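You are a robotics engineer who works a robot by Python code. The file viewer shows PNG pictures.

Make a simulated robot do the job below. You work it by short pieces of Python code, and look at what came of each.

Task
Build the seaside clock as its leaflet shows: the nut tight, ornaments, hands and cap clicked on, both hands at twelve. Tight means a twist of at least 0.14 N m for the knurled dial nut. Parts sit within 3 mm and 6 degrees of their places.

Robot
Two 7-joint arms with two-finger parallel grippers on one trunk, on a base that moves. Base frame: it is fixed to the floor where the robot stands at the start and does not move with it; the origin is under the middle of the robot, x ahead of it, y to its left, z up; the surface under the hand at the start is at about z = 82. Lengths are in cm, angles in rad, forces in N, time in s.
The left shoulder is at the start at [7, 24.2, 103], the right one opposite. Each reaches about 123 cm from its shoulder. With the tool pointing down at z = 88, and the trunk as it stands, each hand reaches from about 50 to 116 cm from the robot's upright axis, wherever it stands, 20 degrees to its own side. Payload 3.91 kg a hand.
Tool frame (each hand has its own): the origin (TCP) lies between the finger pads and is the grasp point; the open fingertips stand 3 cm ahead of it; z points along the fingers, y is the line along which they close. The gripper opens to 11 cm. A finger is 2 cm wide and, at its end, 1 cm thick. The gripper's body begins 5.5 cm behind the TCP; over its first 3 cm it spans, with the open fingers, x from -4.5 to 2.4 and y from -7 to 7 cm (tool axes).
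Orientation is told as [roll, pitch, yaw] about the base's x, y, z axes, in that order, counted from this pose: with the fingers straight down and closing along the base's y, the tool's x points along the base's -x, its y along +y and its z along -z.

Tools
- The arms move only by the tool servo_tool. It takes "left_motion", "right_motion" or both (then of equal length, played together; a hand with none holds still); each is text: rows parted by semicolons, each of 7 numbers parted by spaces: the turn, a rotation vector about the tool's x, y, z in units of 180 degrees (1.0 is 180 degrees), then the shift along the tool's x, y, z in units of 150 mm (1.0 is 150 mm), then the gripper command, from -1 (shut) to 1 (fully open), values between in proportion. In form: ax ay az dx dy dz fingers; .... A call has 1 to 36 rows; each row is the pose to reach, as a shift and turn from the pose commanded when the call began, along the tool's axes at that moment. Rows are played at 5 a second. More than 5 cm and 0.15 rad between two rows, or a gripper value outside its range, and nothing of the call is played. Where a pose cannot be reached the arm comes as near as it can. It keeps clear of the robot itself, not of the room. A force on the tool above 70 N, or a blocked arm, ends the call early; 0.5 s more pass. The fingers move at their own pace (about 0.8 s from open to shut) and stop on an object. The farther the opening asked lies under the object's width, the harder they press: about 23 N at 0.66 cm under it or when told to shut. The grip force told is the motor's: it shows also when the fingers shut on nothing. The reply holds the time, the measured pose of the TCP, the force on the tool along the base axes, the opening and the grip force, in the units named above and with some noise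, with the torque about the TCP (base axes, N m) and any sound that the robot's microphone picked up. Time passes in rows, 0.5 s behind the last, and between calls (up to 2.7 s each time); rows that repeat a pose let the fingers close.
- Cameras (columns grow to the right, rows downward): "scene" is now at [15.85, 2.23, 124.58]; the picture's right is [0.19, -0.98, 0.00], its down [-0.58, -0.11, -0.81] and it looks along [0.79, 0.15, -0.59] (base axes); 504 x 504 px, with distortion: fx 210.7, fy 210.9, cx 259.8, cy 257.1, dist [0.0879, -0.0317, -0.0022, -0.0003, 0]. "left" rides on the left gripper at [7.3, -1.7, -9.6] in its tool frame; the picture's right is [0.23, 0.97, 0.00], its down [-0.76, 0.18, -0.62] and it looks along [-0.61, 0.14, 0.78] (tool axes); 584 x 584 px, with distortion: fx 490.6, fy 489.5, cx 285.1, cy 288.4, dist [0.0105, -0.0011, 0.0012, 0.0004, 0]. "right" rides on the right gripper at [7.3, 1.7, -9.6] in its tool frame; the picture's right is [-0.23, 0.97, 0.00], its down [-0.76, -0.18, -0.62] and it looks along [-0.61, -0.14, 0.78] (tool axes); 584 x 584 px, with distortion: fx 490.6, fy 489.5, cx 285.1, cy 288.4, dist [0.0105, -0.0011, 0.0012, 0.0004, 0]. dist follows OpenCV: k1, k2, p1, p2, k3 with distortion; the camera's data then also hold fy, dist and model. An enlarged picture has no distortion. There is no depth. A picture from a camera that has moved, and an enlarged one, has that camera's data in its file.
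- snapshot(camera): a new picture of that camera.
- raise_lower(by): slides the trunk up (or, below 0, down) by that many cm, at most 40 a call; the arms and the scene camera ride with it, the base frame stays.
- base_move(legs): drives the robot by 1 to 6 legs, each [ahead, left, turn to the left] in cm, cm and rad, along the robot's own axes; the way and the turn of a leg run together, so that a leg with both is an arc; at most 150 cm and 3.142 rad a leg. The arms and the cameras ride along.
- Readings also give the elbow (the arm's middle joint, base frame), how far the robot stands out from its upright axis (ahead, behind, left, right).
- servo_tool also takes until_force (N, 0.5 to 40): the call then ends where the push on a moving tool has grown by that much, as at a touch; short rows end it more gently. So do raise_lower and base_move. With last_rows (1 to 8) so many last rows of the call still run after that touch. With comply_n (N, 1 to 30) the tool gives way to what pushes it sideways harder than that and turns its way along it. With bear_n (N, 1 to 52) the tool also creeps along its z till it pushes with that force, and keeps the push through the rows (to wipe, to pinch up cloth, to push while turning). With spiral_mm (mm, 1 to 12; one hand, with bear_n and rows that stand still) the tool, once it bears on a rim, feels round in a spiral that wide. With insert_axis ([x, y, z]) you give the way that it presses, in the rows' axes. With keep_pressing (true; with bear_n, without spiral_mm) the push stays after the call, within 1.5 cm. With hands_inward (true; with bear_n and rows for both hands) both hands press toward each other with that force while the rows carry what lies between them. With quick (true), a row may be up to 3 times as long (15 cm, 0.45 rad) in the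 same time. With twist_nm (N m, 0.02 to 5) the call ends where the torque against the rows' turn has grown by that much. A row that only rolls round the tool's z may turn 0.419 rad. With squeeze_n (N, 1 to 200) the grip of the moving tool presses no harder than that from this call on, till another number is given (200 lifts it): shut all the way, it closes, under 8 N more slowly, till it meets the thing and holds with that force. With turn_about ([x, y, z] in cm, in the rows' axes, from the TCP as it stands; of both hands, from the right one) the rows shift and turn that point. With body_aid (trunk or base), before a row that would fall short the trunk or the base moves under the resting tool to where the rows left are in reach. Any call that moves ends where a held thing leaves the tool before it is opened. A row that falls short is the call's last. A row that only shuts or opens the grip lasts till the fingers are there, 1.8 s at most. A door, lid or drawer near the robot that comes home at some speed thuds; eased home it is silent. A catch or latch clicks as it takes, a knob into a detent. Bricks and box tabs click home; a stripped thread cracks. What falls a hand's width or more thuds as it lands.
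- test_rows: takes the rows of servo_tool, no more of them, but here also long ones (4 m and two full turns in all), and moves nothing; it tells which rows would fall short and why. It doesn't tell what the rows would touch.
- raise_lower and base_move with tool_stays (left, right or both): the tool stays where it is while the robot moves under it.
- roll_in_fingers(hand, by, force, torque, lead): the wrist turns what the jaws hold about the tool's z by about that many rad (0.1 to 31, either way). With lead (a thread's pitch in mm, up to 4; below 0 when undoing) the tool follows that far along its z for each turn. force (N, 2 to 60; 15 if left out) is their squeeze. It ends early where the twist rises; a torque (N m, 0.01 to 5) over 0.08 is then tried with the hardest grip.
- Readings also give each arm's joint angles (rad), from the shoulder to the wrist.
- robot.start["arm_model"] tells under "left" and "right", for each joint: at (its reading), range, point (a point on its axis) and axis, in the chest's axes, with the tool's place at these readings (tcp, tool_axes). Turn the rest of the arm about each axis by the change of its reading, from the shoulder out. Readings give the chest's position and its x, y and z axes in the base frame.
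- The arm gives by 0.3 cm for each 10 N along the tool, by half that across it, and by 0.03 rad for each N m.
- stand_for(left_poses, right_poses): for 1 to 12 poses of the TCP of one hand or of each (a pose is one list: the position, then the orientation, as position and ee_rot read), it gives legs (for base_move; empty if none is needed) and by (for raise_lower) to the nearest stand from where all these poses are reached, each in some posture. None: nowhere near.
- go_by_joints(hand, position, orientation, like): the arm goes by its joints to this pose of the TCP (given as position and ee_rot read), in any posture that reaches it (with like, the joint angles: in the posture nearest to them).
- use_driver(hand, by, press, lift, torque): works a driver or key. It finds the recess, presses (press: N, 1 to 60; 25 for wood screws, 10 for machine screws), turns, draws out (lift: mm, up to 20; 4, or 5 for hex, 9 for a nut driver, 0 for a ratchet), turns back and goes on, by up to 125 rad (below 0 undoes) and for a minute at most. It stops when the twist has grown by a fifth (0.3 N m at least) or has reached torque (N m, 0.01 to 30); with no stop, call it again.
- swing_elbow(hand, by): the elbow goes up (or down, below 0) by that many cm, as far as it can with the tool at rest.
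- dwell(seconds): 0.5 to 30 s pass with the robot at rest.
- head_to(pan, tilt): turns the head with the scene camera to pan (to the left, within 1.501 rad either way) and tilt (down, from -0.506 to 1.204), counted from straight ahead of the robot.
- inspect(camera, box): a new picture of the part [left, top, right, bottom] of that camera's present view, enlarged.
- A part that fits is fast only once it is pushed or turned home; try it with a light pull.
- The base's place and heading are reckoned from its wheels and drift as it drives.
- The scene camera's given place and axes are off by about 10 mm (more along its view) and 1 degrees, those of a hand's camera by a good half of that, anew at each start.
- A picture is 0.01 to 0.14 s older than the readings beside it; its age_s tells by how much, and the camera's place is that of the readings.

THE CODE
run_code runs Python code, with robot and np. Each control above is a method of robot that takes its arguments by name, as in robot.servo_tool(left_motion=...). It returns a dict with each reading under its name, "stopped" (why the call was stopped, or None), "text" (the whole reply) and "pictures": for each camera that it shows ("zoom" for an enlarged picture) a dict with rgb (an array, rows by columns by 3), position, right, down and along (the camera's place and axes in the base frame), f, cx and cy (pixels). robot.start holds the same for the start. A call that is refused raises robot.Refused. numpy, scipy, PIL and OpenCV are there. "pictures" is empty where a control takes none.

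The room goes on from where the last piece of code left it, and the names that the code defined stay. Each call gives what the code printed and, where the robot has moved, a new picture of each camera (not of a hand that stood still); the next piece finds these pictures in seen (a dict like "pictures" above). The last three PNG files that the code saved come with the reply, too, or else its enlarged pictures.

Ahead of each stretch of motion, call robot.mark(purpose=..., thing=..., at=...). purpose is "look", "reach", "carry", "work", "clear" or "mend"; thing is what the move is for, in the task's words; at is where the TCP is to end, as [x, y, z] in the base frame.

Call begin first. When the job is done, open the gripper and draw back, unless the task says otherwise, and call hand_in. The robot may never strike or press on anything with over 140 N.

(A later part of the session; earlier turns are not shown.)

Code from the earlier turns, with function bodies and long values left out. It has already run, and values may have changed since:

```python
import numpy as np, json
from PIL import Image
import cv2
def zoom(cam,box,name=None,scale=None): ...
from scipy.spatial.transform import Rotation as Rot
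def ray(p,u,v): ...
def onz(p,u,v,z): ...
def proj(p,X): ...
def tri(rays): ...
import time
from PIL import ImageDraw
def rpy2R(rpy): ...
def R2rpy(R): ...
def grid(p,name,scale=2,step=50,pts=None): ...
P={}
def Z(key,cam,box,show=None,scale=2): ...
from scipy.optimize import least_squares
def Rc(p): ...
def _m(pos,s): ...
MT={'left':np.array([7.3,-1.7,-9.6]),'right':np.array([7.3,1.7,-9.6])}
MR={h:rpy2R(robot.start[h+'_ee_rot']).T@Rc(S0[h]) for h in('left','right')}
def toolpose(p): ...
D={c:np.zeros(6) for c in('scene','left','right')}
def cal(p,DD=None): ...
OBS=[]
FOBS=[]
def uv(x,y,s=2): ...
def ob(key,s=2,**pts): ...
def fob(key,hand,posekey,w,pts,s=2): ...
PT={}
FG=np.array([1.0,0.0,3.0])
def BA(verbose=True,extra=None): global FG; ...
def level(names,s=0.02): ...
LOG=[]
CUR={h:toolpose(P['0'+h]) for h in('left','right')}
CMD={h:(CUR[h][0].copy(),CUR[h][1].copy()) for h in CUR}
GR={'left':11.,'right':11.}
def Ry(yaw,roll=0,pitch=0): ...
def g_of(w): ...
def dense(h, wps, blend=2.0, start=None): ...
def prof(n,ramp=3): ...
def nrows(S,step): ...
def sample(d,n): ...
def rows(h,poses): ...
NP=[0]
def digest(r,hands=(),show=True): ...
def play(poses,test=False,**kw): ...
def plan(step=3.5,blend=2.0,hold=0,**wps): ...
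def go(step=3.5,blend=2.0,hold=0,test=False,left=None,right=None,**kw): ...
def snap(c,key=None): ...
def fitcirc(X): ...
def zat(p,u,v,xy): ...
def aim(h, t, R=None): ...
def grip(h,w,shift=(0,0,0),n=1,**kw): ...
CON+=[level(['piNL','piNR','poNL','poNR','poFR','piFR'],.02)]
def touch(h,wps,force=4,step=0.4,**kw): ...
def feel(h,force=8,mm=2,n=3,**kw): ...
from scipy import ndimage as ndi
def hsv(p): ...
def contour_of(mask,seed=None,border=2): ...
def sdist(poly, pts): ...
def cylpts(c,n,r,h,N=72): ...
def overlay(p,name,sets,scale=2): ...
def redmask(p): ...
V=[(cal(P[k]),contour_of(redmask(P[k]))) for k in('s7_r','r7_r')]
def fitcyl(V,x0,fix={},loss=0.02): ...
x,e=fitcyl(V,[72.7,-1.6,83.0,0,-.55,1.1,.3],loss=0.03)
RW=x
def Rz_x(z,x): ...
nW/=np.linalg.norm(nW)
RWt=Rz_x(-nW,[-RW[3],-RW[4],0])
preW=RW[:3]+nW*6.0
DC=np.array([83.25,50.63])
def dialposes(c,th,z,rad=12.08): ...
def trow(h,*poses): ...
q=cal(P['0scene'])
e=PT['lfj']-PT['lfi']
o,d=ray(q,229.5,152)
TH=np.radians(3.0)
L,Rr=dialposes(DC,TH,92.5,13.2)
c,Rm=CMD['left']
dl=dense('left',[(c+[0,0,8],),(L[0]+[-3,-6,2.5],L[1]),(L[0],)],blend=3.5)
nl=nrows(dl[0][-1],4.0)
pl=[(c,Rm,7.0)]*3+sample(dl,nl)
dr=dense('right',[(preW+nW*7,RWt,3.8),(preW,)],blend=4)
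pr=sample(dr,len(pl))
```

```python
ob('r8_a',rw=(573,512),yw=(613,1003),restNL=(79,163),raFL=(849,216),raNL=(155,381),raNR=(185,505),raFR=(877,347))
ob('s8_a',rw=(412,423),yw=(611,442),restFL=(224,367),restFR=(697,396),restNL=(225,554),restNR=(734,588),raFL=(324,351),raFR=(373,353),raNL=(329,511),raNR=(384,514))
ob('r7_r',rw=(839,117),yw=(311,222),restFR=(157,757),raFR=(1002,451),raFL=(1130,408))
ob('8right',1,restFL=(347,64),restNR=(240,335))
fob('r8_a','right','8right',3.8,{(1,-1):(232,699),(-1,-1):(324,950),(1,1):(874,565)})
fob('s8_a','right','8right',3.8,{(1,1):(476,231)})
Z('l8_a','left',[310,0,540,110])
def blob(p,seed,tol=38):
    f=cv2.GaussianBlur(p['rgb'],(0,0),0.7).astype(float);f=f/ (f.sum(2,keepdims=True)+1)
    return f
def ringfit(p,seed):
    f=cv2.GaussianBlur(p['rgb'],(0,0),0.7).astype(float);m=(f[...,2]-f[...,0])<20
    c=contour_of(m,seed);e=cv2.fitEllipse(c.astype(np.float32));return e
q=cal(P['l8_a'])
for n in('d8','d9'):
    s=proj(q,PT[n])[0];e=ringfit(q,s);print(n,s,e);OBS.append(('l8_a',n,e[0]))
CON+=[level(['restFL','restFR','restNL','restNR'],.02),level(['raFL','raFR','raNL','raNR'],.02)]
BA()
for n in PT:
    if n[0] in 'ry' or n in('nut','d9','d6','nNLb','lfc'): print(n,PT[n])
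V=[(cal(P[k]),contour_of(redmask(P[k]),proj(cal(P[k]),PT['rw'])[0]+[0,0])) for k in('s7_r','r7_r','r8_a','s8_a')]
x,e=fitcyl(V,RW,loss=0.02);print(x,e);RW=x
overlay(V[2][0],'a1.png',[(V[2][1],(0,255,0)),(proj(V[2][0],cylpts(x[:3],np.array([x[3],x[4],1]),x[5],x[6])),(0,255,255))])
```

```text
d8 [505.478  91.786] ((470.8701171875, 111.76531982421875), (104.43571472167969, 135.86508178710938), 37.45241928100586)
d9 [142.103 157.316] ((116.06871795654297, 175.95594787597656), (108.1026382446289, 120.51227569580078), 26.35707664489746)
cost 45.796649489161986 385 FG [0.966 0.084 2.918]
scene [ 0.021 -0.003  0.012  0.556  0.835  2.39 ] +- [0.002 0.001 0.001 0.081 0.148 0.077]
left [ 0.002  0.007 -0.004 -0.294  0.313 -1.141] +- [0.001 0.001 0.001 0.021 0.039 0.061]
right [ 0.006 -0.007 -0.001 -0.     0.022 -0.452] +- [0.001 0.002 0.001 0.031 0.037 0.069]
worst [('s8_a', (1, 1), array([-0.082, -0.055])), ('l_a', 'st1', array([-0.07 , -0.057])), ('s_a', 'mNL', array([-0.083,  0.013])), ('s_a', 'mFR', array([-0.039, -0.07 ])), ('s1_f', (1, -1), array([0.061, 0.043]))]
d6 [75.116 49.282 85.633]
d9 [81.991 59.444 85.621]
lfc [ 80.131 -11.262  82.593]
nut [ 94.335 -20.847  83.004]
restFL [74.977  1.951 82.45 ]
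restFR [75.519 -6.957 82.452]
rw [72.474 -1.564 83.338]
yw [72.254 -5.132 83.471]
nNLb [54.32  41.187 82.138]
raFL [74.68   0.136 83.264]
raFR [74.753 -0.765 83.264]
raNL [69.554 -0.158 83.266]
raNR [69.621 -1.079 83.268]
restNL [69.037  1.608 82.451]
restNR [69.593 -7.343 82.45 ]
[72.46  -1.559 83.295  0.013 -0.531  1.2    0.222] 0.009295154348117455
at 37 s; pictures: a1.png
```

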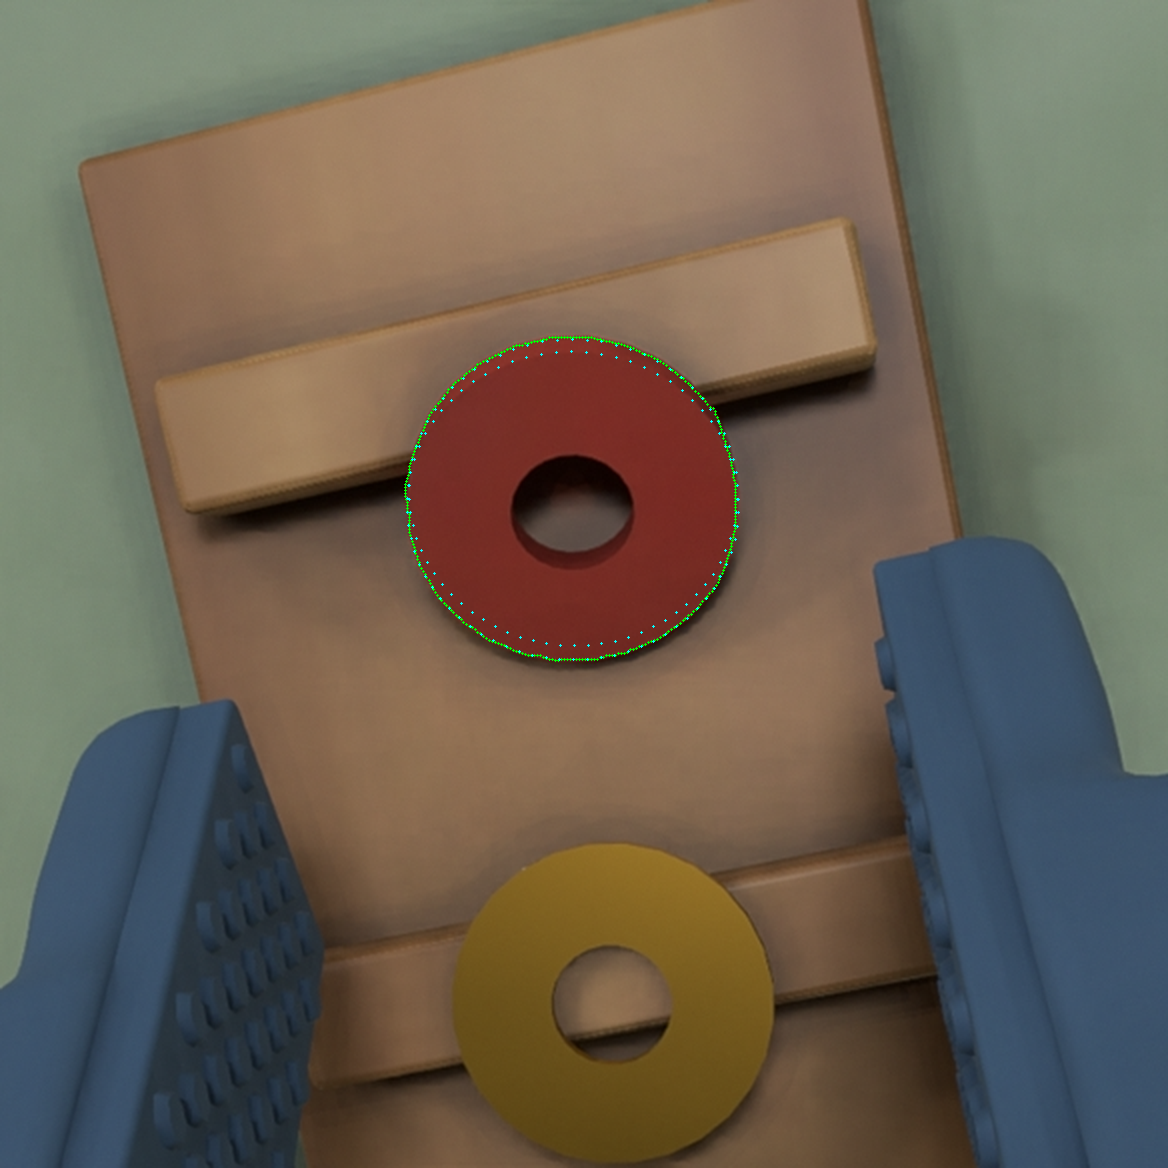

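```python
cW=np.array([72.47,-1.56,83.33])
a1,Ra=aim('right',cW+nW*3.5,RWt);a2,_=aim('right',cW+nW*2.5)
robot.mark(purpose='reach',thing='red washer',at=(cW+nW*2.7).tolist())
off=CMD['right'][0]-CUR['right'][0]
d1=dense('right',[(a1,Ra,3.2)]);ps=sample(d1,6)+[(a1+(a2-a1)*k/8,Ra,3.2) for k in range(1,9)]
r=play(dict(right=ps),until_force=2.5)
if r['stopped']: CMD['right']=(CUR['right'][0]+off,Ra)
t,R=CUR['right'];print(R.T@(cW-t))
Z('r9_a','right',[200,130,380,310],'a1.png');Z('s9_a','scene',[288,243,330,285],'a2.png')
```

```text
#9 t=41.2 stopped=stopped in row 14 (right hand): the force on the tool changed by as much as was asked; the commanded pose now lies on the row's line, as far along as the tool got
    right joints allow a turn about the tool's z of: [4.189, -2.443]
    stopped in row 14 (right hand): the force on the tool changed by as much as was asked; the commanded pose now lies on the row's line, as far along as the tool got
   right cam-tcp [72.764 -2.957 85.674] [ 0.006  0.495 -1.512] | cmd [72.706 -2.667 85.309] [ 0.001  0.5   -1.512] | read [72.58, -2.89, 85.67] 
      F [-0.1, 0.2, 1.2] T [0.01, 0.07, -0.02] w 3.21 gf 0.4 q [1.532, 0.721, -1.513, 1.911, -1.374, 1.157, -0.482]
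[ 0.127 -0.229  2.732]
at 41 s; pictures: scene, right, a1.png, a2.png
```

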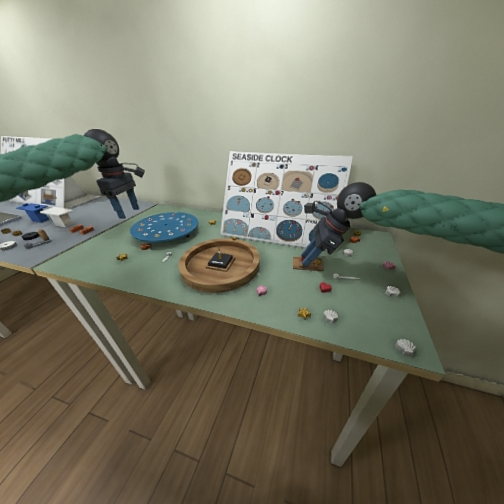

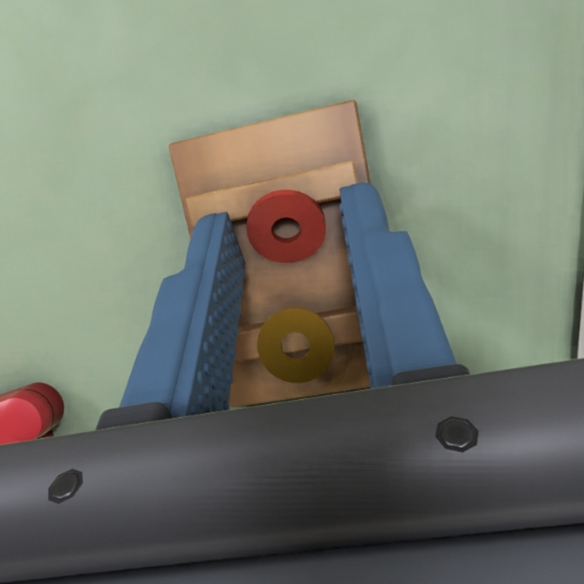

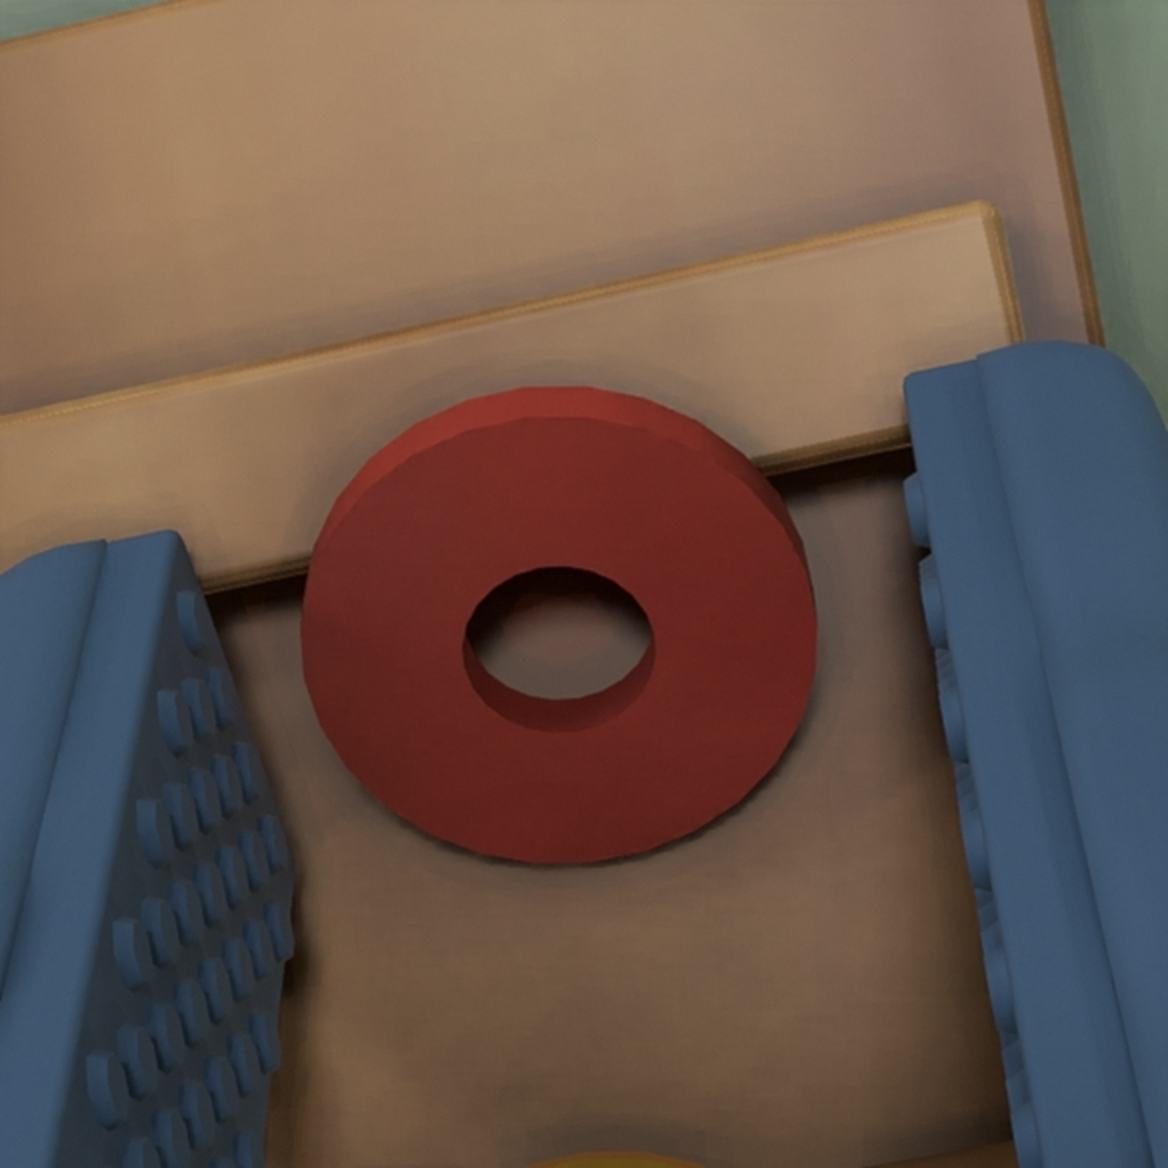

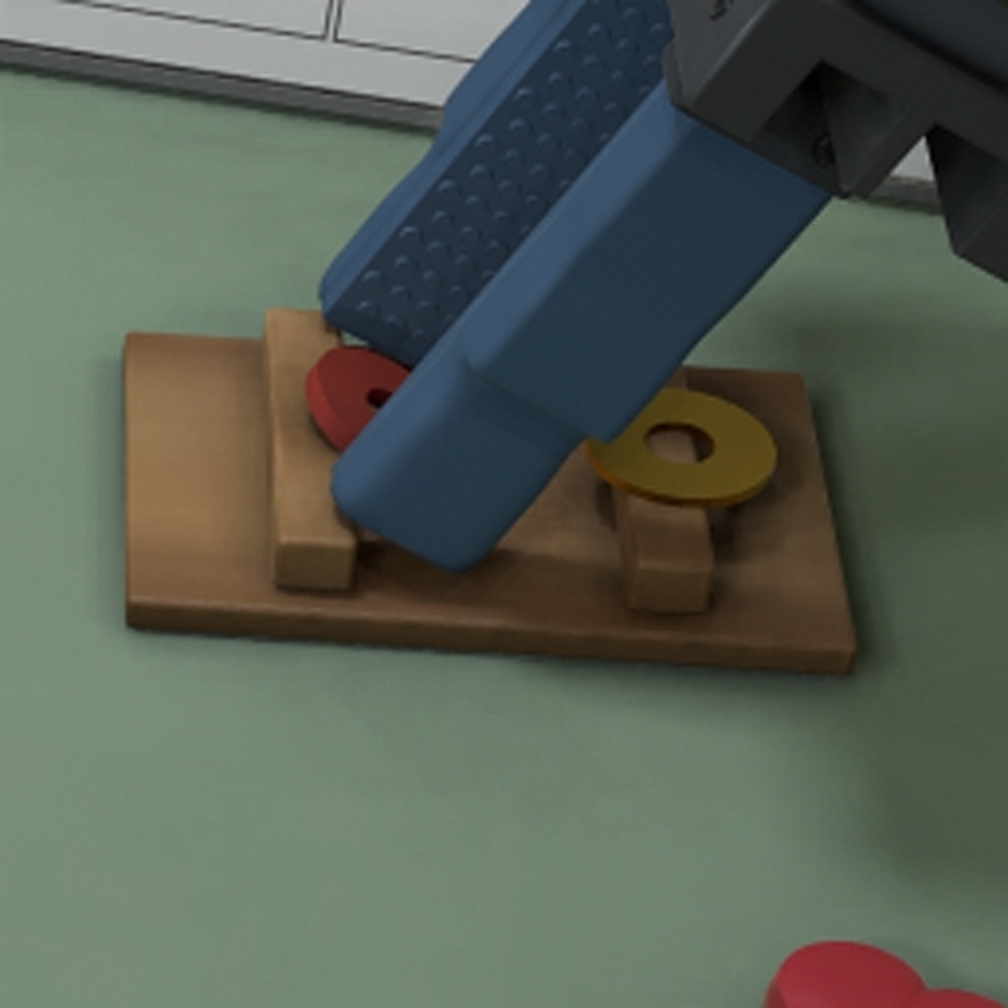

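```python
def intool(p,u,v,z):
    t,R=toolpose(p);o,d=ray(cal(p),u,v);o=R.T@(o-t);d=R.T@d;return o+d*(z-o[2])/d[2]
print(intool(P['r9_a'],*uv(559,649),2.72))
print(intool(P['r9_a'],*uv(175,529),2.92),intool(P['r9_a'],*uv(903,376),2.92))
for k in range(1,10):
    for h in('left','right'):
        key='%d%s'%(k,h)
        if key in P:
            t,R=toolpose(P[key]);L=LOG[k-1];print(key,R.T@(t-L[h+'_position']),R2rpy(R)-L[h+'_ee_rot'])
```

```text
[ 0.06 -0.09  2.72]
[ 0.966 -1.691  2.92 ] [0.966 1.691 2.92 ]
1left [ 0.021 -0.069 -0.023] [-0.001  0.001 -0.001]
2left [ 0.119  0.018 -0.08 ] [ 0.001 -0.001  0.002]
3left [0.03  0.038 0.003] [-0.002 -0.002 -0.001]
4left [ 0.043 -0.051 -0.052] [-0.     0.002 -0.005]
5left [ 0.054 -0.027 -0.033] [-0.001  0.002 -0.004]
6left [0.028 0.009 0.069] [ 0.001  0.002 -0.   ]
7left [ 0.109 -0.133  0.026] [ 0.     0.001 -0.001]
8left [-0.144 -0.083 -0.003] [ 0.002  0.002 -0.   ]
8right [ 0.04  -0.054 -0.068] [-0.001 -0.003 -0.   ]
9right [-0.066  0.18  -0.039] [ 0.003 -0.002  0.002]
at 41 s; pictures: none, as the robot has not moved
```

```python
FIX={};OFF={}
def pid(p): return (p['cam'],)+tuple(np.round(p['position'],2))+tuple(np.round(p['along'],4))
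def rawtool(p):
    h=p['cam'];R=Rc(p)@MR[h].T;return np.array(p['position'])-R@MT[h],R
def fuse(p,L):
    h=p['cam'];t,R=rawtool(p);R2=rpy2R(L[h+'_ee_rot'])
    FIX[pid(p)]=((t+np.array(L[h+'_position']))/2,R@Rot.from_rotvec(Rot.from_matrix(R.T@R2).as_rotvec()/2).as_matrix())
def toolpose(p,OO=None):
    k=pid(p);t,R=FIX.get(k) or rawtool(p);o=(OFF if OO is None else OO).get(k)
    if o is not None: t=t+o[:3];R=Rot.from_rotvec(o[3:]).as_matrix()@R
    return t,R
def cal(p,DD=None,OO=None):
    c=p['cam'];d=(DD or D)[c]
    if 'cald' in p: return p
    if c=='scene': R=Rc(p);pos=np.array(p['position'],float)
    else: t,Rt=toolpose(p,OO);R=Rt@MR[c];pos=t+Rt@MT[c]
    R2=R@Rot.from_rotvec(d[:3]).as_matrix()
    q=dict(p);q['position']=pos+R@d[3:];q['right'],q['down'],q['along']=R2.T;q['cald']=1;return q
for h in('left','right'): fuse(P['0'+h],robot.start)
for k in range(1,10):
    for h in('left','right'):
        if '%d%s'%(k,h) in P: fuse(P['%d%s'%(k,h)],LOG[k-1])
fuse(P['r7_r'],LOG[6])
def digest(r,hands=(),show=True):
    NP[0]+=1;LOG.append({k:v for k,v in r.items() if k!='pictures'})
    for c,p in r.get('pictures',{}).items():
        if c in('scene','left','right'): p['cam']=c;P['%d%s'%(NP[0],c)]=p
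    for h in('left','right'):
        k='%d%s'%(NP[0],h)
        if k not in P: snap(h,k)
        fuse(P[k],r);CUR[h]=toolpose(P[k])
    if show:
        print('#%d t=%s stopped=%s'%(NP[0],r.get('time_s'),r['stopped'] and r['stopped'][:90]))
        std=('time_s','left_','right_','trunk','robot x','stands','chest','head','at ','stopped in','left joints','right joints')
        for l in r['text'].split('\n'):
            if not l.startswith(std): print('   ',l)
        for h in hands:
            print('  ',h,'tcp',CUR[h][0],R2rpy(CUR[h][1]),'| cmd',CMD[h][0],'F',r[h+'_ft_force'],'T',r[h+'_ft_torque'],'w',r[h+'_grip_width'],'gf',r[h+'_gripper_force'],'\n      q',r[h+'_joint angles'])
from scipy.sparse import lil_matrix
def BA(verbose=True):
    global FG
    cnt={}
    for o in OBS: cnt[o[1]]=cnt.get(o[1],0)+1
    names=sorted(n for n in cnt if cnt[n]>1)
    for n in names:
        if n not in PT: PT[n]=tri([ray(cal(P[k]),*u) for k,m,u in OBS if m==n])[0]
    cams=['scene','left','right'];keys=sorted({o[0] for o in OBS}|{o[0] for o in FOBS}|{o[2] for o in FOBS})
    ids=sorted({pid(P[k]) for k in keys if P[k]['cam']!='scene'})
    x0=np.concatenate([D[c] for c in cams]+[FG]+[OFF.get(i,np.zeros(6)) for i in ids]+[PT[n] for n in names]);b=21+6*len(ids)
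    def un(x): return {c:x[6*i:6*i+6] for i,c in enumerate(cams)},x[18:21],{k:x[21+6*i:27+6*i] for i,k in enumerate(ids)},{n:x[b+3*i:b+3+3*i] for i,n in enumerate(names)}
    G={k:[(n,u) for kk,n,u in OBS if kk==k and n in names] for k in keys}
    def res(x,det=False):
        DD,fg,OO,pt=un(x);Q={k:cal(P[k],DD,OO) for k in keys};r=[];lab=[]
        for k,g in G.items():
            if not g: continue
            X=np.array([pt[n] for n,u in g]);dist=np.linalg.norm(X-Q[k]['position'],axis=1)[:,None]
            e=(proj(Q[k],X)-np.array([u for n,u in g]))/Q[k]['f']*dist
            r.append((e/np.hypot(0.01,dist/Q[k]['f']*0.8)).ravel())
            if det: lab+=[(k,g[i][0],e[i]) for i in range(len(g))]
        for k,h,pk,w,sx,sy,u in FOBS:
            t,R=toolpose(P[pk],OO);X=t+R@np.array([sx*fg[0],sy*(w/2+fg[1]),fg[2]])
            dist=np.linalg.norm(X-Q[k]['position']);e=(proj(Q[k],X)[0]-u)/Q[k]['f']*dist
            r.append(e/np.hypot(0.02,dist/Q[k]['f']*1.5));lab.append((k,(sx,sy),e))
        for c in cams:
            s=(0.012,1.0) if c=='scene' else (0.007,0.55)
            r+=[DD[c][:3]/s[0],DD[c][3:]/s[1]]
        for k in ids: r+=[OO[k][:3]/.05,OO[k][3:]/.0013]
        r.append([(fg[0]-1)/.1,fg[1]/.1,(fg[2]-3)/.03])
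        for f in CON: r.append(f(pt))
        return lab if det else np.concatenate(r)
    s=least_squares(res,x0,loss='soft_l1',f_scale=2,max_nfev=15)
    DD,FG,OO,pt=un(s.x);D.update(DD);PT.update(pt);OFF.update(OO)
    if verbose:
        print('cost',s.cost,len(s.fun),'FG',FG)
        sd=np.sqrt(np.diag(np.linalg.pinv(s.jac.T@s.jac)))
        for i,c in enumerate(cams): print(c,D[c],'+-',sd[6*i:6*i+6])
        L=res(s.x,True);L.sort(key=lambda l:-np.linalg.norm(l[2]));print('worst',L[:4])
ob('r9_a',rw=(559,649),raFL=(993,199))
fob('r9_a','right','9right',3.2,{(1,-1):(175,529),(1,1):(903,376)})
ob('s8_m',qNL=(188,661),qNR=(603,735),qFR=(773,485),qFL=(384,422),qtip=(447,288))
t0=time.time();BA();print(time.time()-t0)
for n in('rw','yw','d6','d9','nNLb','restFL','nut','poNL','poNR','piNL','piNR','otip'): print(n,PT[n])
print({k[:3]:v for k,v in OFF.items()})
q=cal(P['s8_m']);zt=PT['poNL'][2]+1.03
X=np.array([onz(q,*uv(*u),zt) for u in[(188,661),(603,735),(773,485),(384,422)]]);print(X,X.mean(0));print(onz(q,*uv(447,288),zt+4.3))
```

```text
cost 55.78597332338899 453 FG [0.968 0.089 2.924]
scene [ 0.021 -0.003  0.012  0.555  0.834  2.39 ] +- [0.002 0.001 0.001 0.103 0.156 0.088]
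left [ 0.002  0.006 -0.003 -0.295  0.315 -1.165] +- [0.002 0.002 0.001 0.036 0.052 0.061]
right [ 0.007 -0.007 -0.001 -0.014  0.021 -0.453] +- [0.002 0.002 0.001 0.037 0.047 0.066]
worst [('s8_a', (1, 1), array([-0.078, -0.03 ])), ('s_a', 'mFR', array([-0.039, -0.071])), ('s_a', 'mNR', array([-0.068, -0.022])), ('l_a', 'st1', array([-0.051, -0.049]))]
14.063498735427856
rw [72.477 -1.566 83.336]
yw [72.254 -5.135 83.469]
d6 [75.112 49.281 85.63 ]
d9 [81.977 59.42  85.616]
nNLb [54.332 41.187 82.138]
restFL [74.98   1.95  82.449]
nut [ 94.337 -20.849  83.006]
poNL [63.926 27.455 83.54 ]
poNR [63.268 20.619 83.546]
piNL [64.422 26.827 83.549]
piNR [63.92  21.159 83.546]
otip [66.874 23.689 90.655]
{('left', np.float64(46.53), np.float64(48.69)): array([-0.022,  0.001,  0.009,  0.   ,  0.001,  0.001]), ('left', np.float64(51.6), np.float64(45.27)): array([ 0.003, -0.012,  0.013, -0.   ,  0.   ,  0.001]), ('left', np.float64(53.55), np.float64(34.53)): array([-0.025, -0.003, -0.011, -0.   , -0.   ,  0.   ]), ('left', np.float64(59.55), np.float64(22.78)): array([-0.001,  0.009,  0.005,  0.   ,  0.   ,  0.   ]), ('left', np.float64(59.6), np.float64(22.7)): array([-0.016, -0.005,  0.004,  0.   ,  0.001, -0.   ]), ('left', np.float64(85.03), np.float64(56.57)): array([ 0.01 ,  0.04 ,  0.003,  0.   , -0.   , -0.   ]), ('right', np.float64(66.42), np.float64(-4.79)): array([ 0.009,  0.008, -0.002,  0.001, -0.001,  0.001]), ('right', np.float64(66.44), np.float64(-4.78)): array([-0.006, -0.001, -0.002, -0.   ,  0.001, -0.   ]), ('right', np.float64(74.24), np.float64(-2.58)): array([-0.019, -0.016,  0.007,  0.   ,  0.001,  0.   ]), ('right', np.float64(74.29), np.float64(-1.01)): array([-0.033,  0.007,  0.   ,  0.   ,  0.   ,  0.   ])}
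[[64.63  26.838 84.57 ]
 [64.047 21.236 84.57 ]
 [69.6   20.734 84.57 ]
 [70.16  26.293 84.57 ]] [67.109 23.775 84.57 ]
[67.079 23.764 88.87 ]
at 41 s; pictures: none, as the robot has not moved
```

```python
for c in D: D[c]=np.r_[D[c][:6],0.0]
def cal(p,DD=None,OO=None):
    c=p['cam'];d=(DD or D)[c]
    if 'cald' in p: return p
    if c=='scene': R=Rc(p);pos=np.array(p['position'],float)
    else: t,Rt=toolpose(p,OO);R=Rt@MR[c];pos=t+Rt@MT[c]
    R2=R@Rot.from_rotvec(d[:3]).as_matrix()
    q=dict(p);q['position']=pos+R@d[3:6];q['right'],q['down'],q['along']=R2.T;q['cald']=1
    q['f']=p['f']*(1+d[6]);q['fy']=p.get('fy',p['f'])*(1+d[6]);return q
def BA(verbose=True,sf=0.01):
    global FG
    cnt={}
    for o in OBS: cnt[o[1]]=cnt.get(o[1],0)+1
    names=sorted(n for n in cnt if cnt[n]>1)
    for n in names:
        if n not in PT: PT[n]=tri([ray(cal(P[k]),*u) for k,m,u in OBS if m==n])[0]
    cams=['scene','left','right'];keys=sorted({o[0] for o in OBS}|{o[0] for o in FOBS}|{o[2] for o in FOBS})
    ids=sorted({pid(P[k]) for k in keys if P[k]['cam']!='scene'})
    x0=np.concatenate([D[c] for c in cams]+[FG]+[OFF.get(i,np.zeros(6)) for i in ids]+[PT[n] for n in names]);b=24+6*len(ids)
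    def un(x): return {c:x[7*i:7*i+7] for i,c in enumerate(cams)},x[21:24],{k:x[24+6*i:30+6*i] for i,k in enumerate(ids)},{n:x[b+3*i:b+3+3*i] for i,n in enumerate(names)}
    G={k:[(n,u) for kk,n,u in OBS if kk==k and n in names] for k in keys}
    def res(x,det=False):
        DD,fg,OO,pt=un(x);Q={k:cal(P[k],DD,OO) for k in keys};r=[];lab=[]
        for k,g in G.items():
            if not g: continue
            X=np.array([pt[n] for n,u in g]);dist=np.linalg.norm(X-Q[k]['position'],axis=1)[:,None]
            e=(proj(Q[k],X)-np.array([u for n,u in g]))/Q[k]['f']*dist
            r.append((e/np.hypot(0.01,dist/Q[k]['f']*0.8)).ravel())
            if det: lab+=[(k,g[i][0],e[i]) for i in range(len(g))]
        for k,h,pk,w,sx,sy,u in FOBS:
            t,R=toolpose(P[pk],OO);X=t+R@np.array([sx*fg[0],sy*(w/2+fg[1]),fg[2]])
            dist=np.linalg.norm(X-Q[k]['position']);e=(proj(Q[k],X)[0]-u)/Q[k]['f']*dist
            r.append(e/np.hypot(0.02,dist/Q[k]['f']*1.5));lab.append((k,(sx,sy),e))
        for c in cams:
            s=(0.012,1.0) if c=='scene' else (0.007,0.55)
            r+=[DD[c][:3]/s[0],DD[c][3:6]/s[1],DD[c][6:]/sf]
        for k in ids: r+=[OO[k][:3]/.05,OO[k][3:]/.0013]
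        r.append([(fg[0]-1)/.1,fg[1]/.1,(fg[2]-3)/.03])
        for f in CON: r.append(f(pt))
        return lab if det else np.concatenate(r)
    x=x0.copy()
    for it in range(4):
        r0=res(x);J=np.stack([(res(x+1e-5*e)-r0)/1e-5 for e in np.eye(len(x))],1)
        w=1/np.sqrt(np.sqrt(1+(r0/2)**2));dx=-np.linalg.lstsq(J*w[:,None],r0*w,rcond=None)[0];x=x+dx
        if abs(dx).max()<2e-3: break
    DD,FG,OO,pt=un(x);D.update(DD);PT.update(pt);OFF.update(OO)
    if verbose:
        r0=res(x);print('cost',.5*r0@r0,len(r0),'FG',FG)
        sd=np.sqrt(np.diag(np.linalg.pinv(J.T@J)))
        for i,c in enumerate(cams): print(c,D[c],'+-',sd[7*i:7*i+7])
        L=res(x,True);L.sort(key=lambda l:-np.linalg.norm(l[2]));print('worst',L[:4])
BA(sf=1e-5);BA(sf=0.02)
for n in('rw','yw','d6','d9','nNLb','restFL','nut','poNL','poNR','piNL','piNR','otip'): print(n,PT[n])
print([v for k,v in OFF.items()])
```

```text
cost 41.939349586796574 456 FG [0.967 0.084 2.992]
scene [ 0.022 -0.002  0.012  0.488  1.005  2.459  0.   ] +- [0.002 0.001 0.001 0.098 0.143 0.07  0.   ]
left [ 0.001  0.007 -0.002 -0.298  0.264 -1.082 -0.   ] +- [0.002 0.002 0.001 0.034 0.041 0.045 0.   ]
right [ 0.006 -0.006 -0.001 -0.023 -0.032 -0.397 -0.   ] +- [0.002 0.002 0.001 0.035 0.036 0.05  0.   ]
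worst [('s8_a', (1, 1), array([-0.071, -0.066])), ('s1_a', 'nNL', array([0.025, 0.046])), ('s_a', 'mFR', array([-0.004, -0.051])), ('s8_a', 'raFR', array([-0.046, -0.011]))]
cost 39.9133327567876 456 FG [0.968 0.086 2.994]
scene [ 0.024 -0.004  0.012  0.603  1.092  1.986  0.008] +- [0.002 0.002 0.001 0.126 0.153 0.279 0.005]
left [ 0.001  0.006 -0.002 -0.282  0.263 -1.044 -0.003] +- [0.002 0.002 0.001 0.037 0.041 0.077 0.004]
right [ 0.007 -0.004 -0.001 -0.047 -0.013 -0.457  0.004] +- [0.003 0.002 0.002 0.039 0.046 0.101 0.006]
worst [('s8_a', (1, 1), array([-0.071, -0.063])), ('s_d', 'lfc', array([0.051, 0.004])), ('s1_a', 'nNL', array([0.028, 0.04 ])), ('s_d', 'lfj', array([0.047, 0.004]))]
rw [72.495 -1.547 83.22 ]
yw [72.282 -5.117 83.339]
d6 [75.098 49.228 85.609]
d9 [81.946 59.337 85.611]
nNLb [54.374 41.227 82.02 ]
restFL [75.008  1.976 82.323]
nut [ 94.405 -20.783  82.855]
poNL [63.982 27.5   83.408]
poNR [63.312 20.642 83.413]
piNL [64.477 26.869 83.419]
piNR [63.966 21.185 83.413]
otip [66.967 23.729 90.501]
[array([-0.003,  0.008, -0.008,  0.   ,  0.   ,  0.   ]), array([ 0.036,  0.022,  0.012, -0.   , -0.   ,  0.   ]), array([ 0.004,  0.006, -0.025, -0.   , -0.001, -0.   ]), array([ 0.013,  0.029,  0.024, -0.   ,  0.   ,  0.   ]), array([-0.007,  0.016,  0.023,  0.   ,  0.   , -0.   ]), array([-0.021, -0.033,  0.007, -0.   ,  0.   , -0.   ]), array([ 0.027,  0.012,  0.006,  0.   , -0.   ,  0.001]), array([-0.026, -0.022, -0.004, -0.   ,  0.001, -0.   ]), array([-0.004, -0.033, -0.015,  0.   ,  0.   , -0.   ]), array([-0.02 , -0.006, -0.016, -0.   ,  0.   ,  0.   ])]
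at 41 s; pictures: none, as the robot has not moved
```

```python
BA.__defaults__=(True,1e-5);BA(False)
q=cal(P['s8_m']);zt=PT['poNL'][2]+1.03
X=np.array([onz(q,*uv(*u),zt) for u in[(188,661),(603,735),(773,485),(384,422)]]);SH=X.mean(0);print(SH,onz(q,*uv(447,288),zt+4.3))
CUR['right']=toolpose(P['9right']);t,R=CUR['right'];e=intool(P['r9_a'],*uv(559,649),2.72);print(e)
robot.mark(purpose='reach',thing='red washer',at=t.tolist())
r=grip('right',0,R@np.array([e[0],e[1],-0.02]),n=6,squeeze_n=10)
Z('r10_a','right',[200,130,380,310],'a1.png')
if 2.0<r['right_grip_width']<2.6:
    robot.mark(purpose='carry',thing='red washer',at=[SH[0],SH[1],87.5])
    a,Ra=aim('right',[SH[0],SH[1],92.7],Ry(np.radians(-87)));c=CMD['right'][0]
    r=go(right=[(c+nW*2+[0,0,3.5],),(a+[1.5,-8,1.5],Ra),(a,)],step=3,blend=3)
    Z('r11_a','right',[200,130,380,310],'a2.png');Z('s11_a','scene',[190,215,250,275],'a3.png')
```

```text
[67.167 23.811 84.441] [67.135 23.8   88.741]
[ 0.107 -0.081  2.72 ]
#10 t=42.4 stopped=None
   right tcp [72.525 -2.795 85.696] [-0.003  0.493 -1.516] | cmd [72.847 -2.8   85.52 ] F [0.1, -0.9, 0.2] T [0.02, -0.01, 0.0] w 2.28 gf 8.9 
      q [1.534, 0.717, -1.513, 1.909, -1.372, 1.162, -0.476]
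#11 t=45.5 stopped=None
   right tcp [67.061 23.833 92.602] [ 0.005  0.006 -1.515] | cmd [67.488 23.807 92.524] F [-0.6, 0.6, -0.4] T [0.0, 0.0, 0.02] w 2.28 gf 9.0 
      q [1.784, 0.112, -1.62, 1.648, -1.375, 1.518, -0.099]
at 46 s; pictures: scene, right, a1.png, a2.png, a3.png
```

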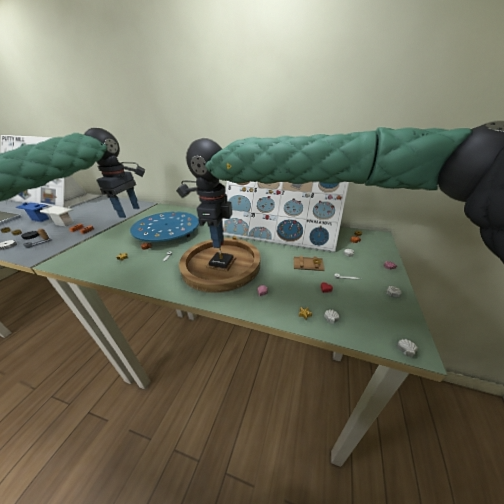

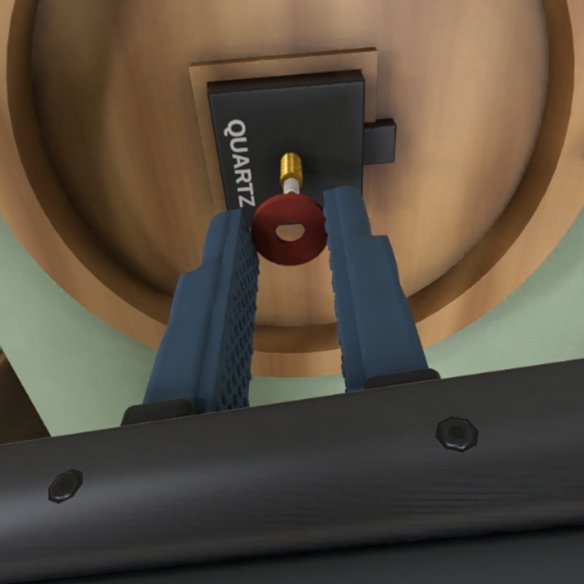

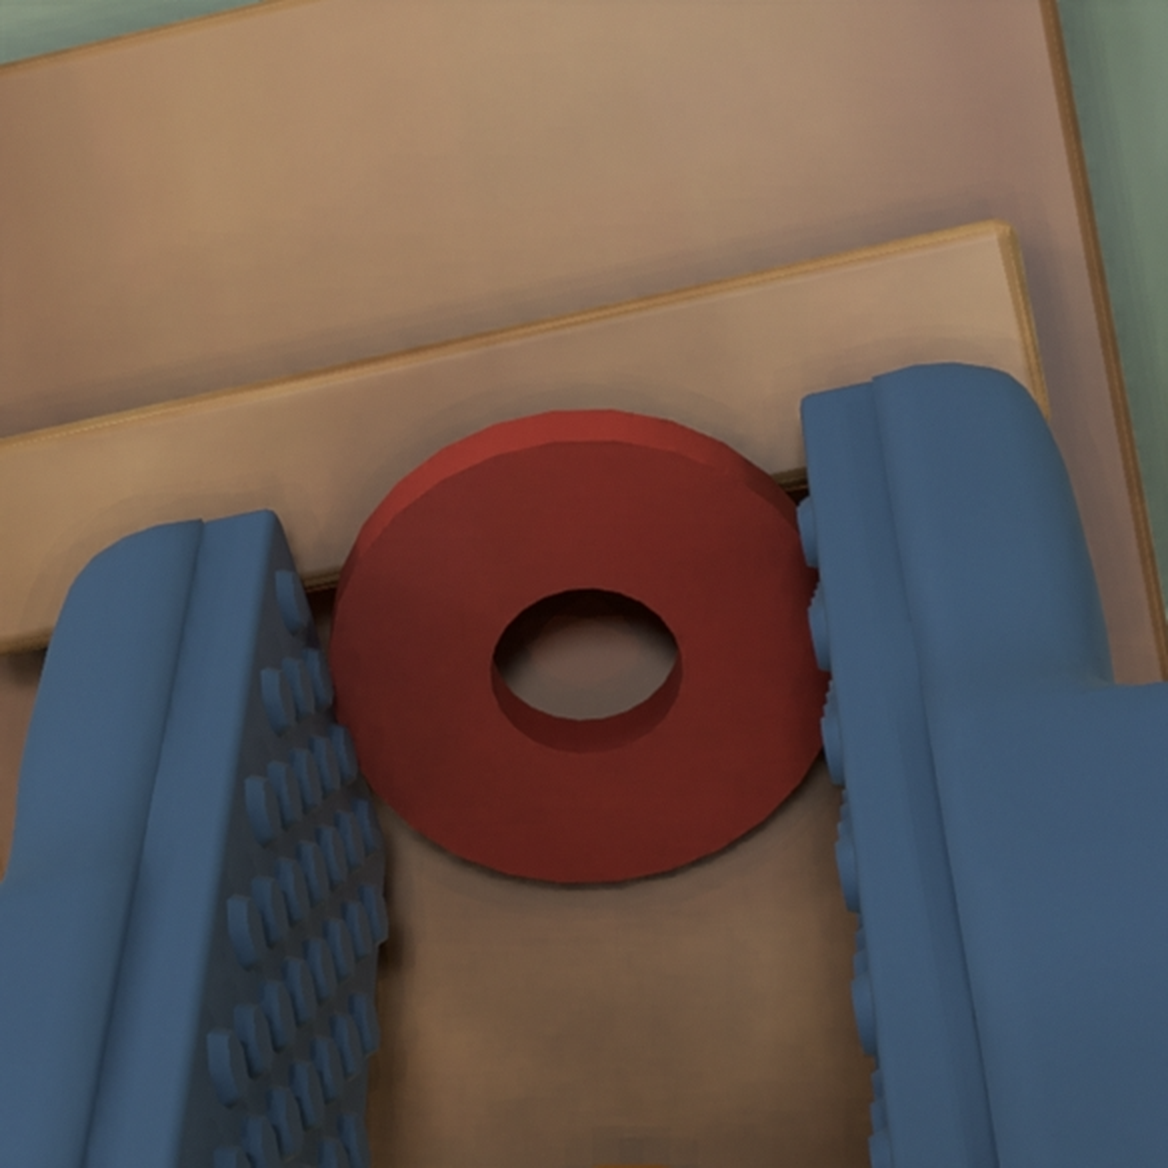

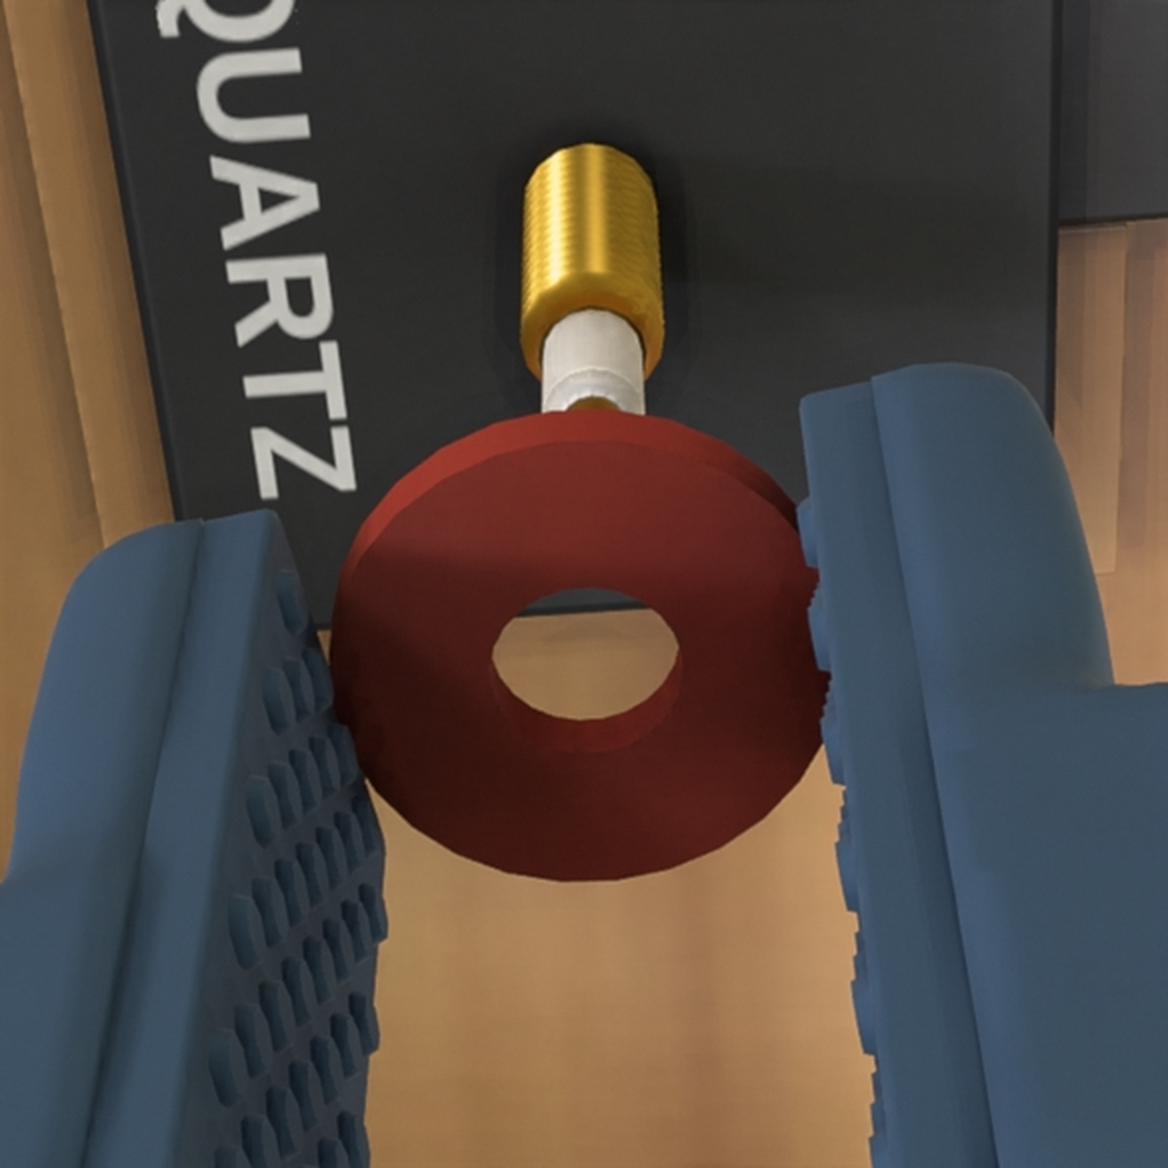

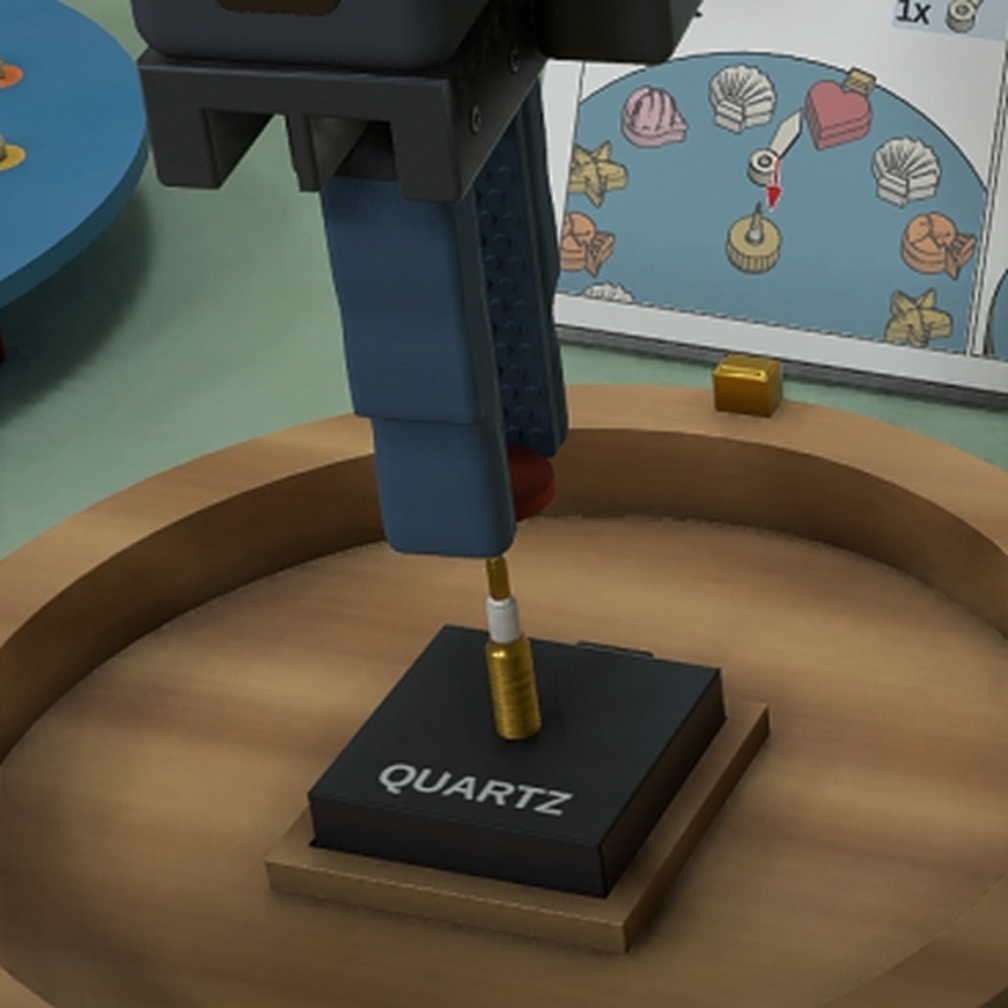

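```python
Z('r11_b','right',[180,30,410,260],'a1.png');Z('r11_c','right',[0,0,584,584],'a2.png')
```

```text
at 46 s; pictures: a1.png, a2.png
```

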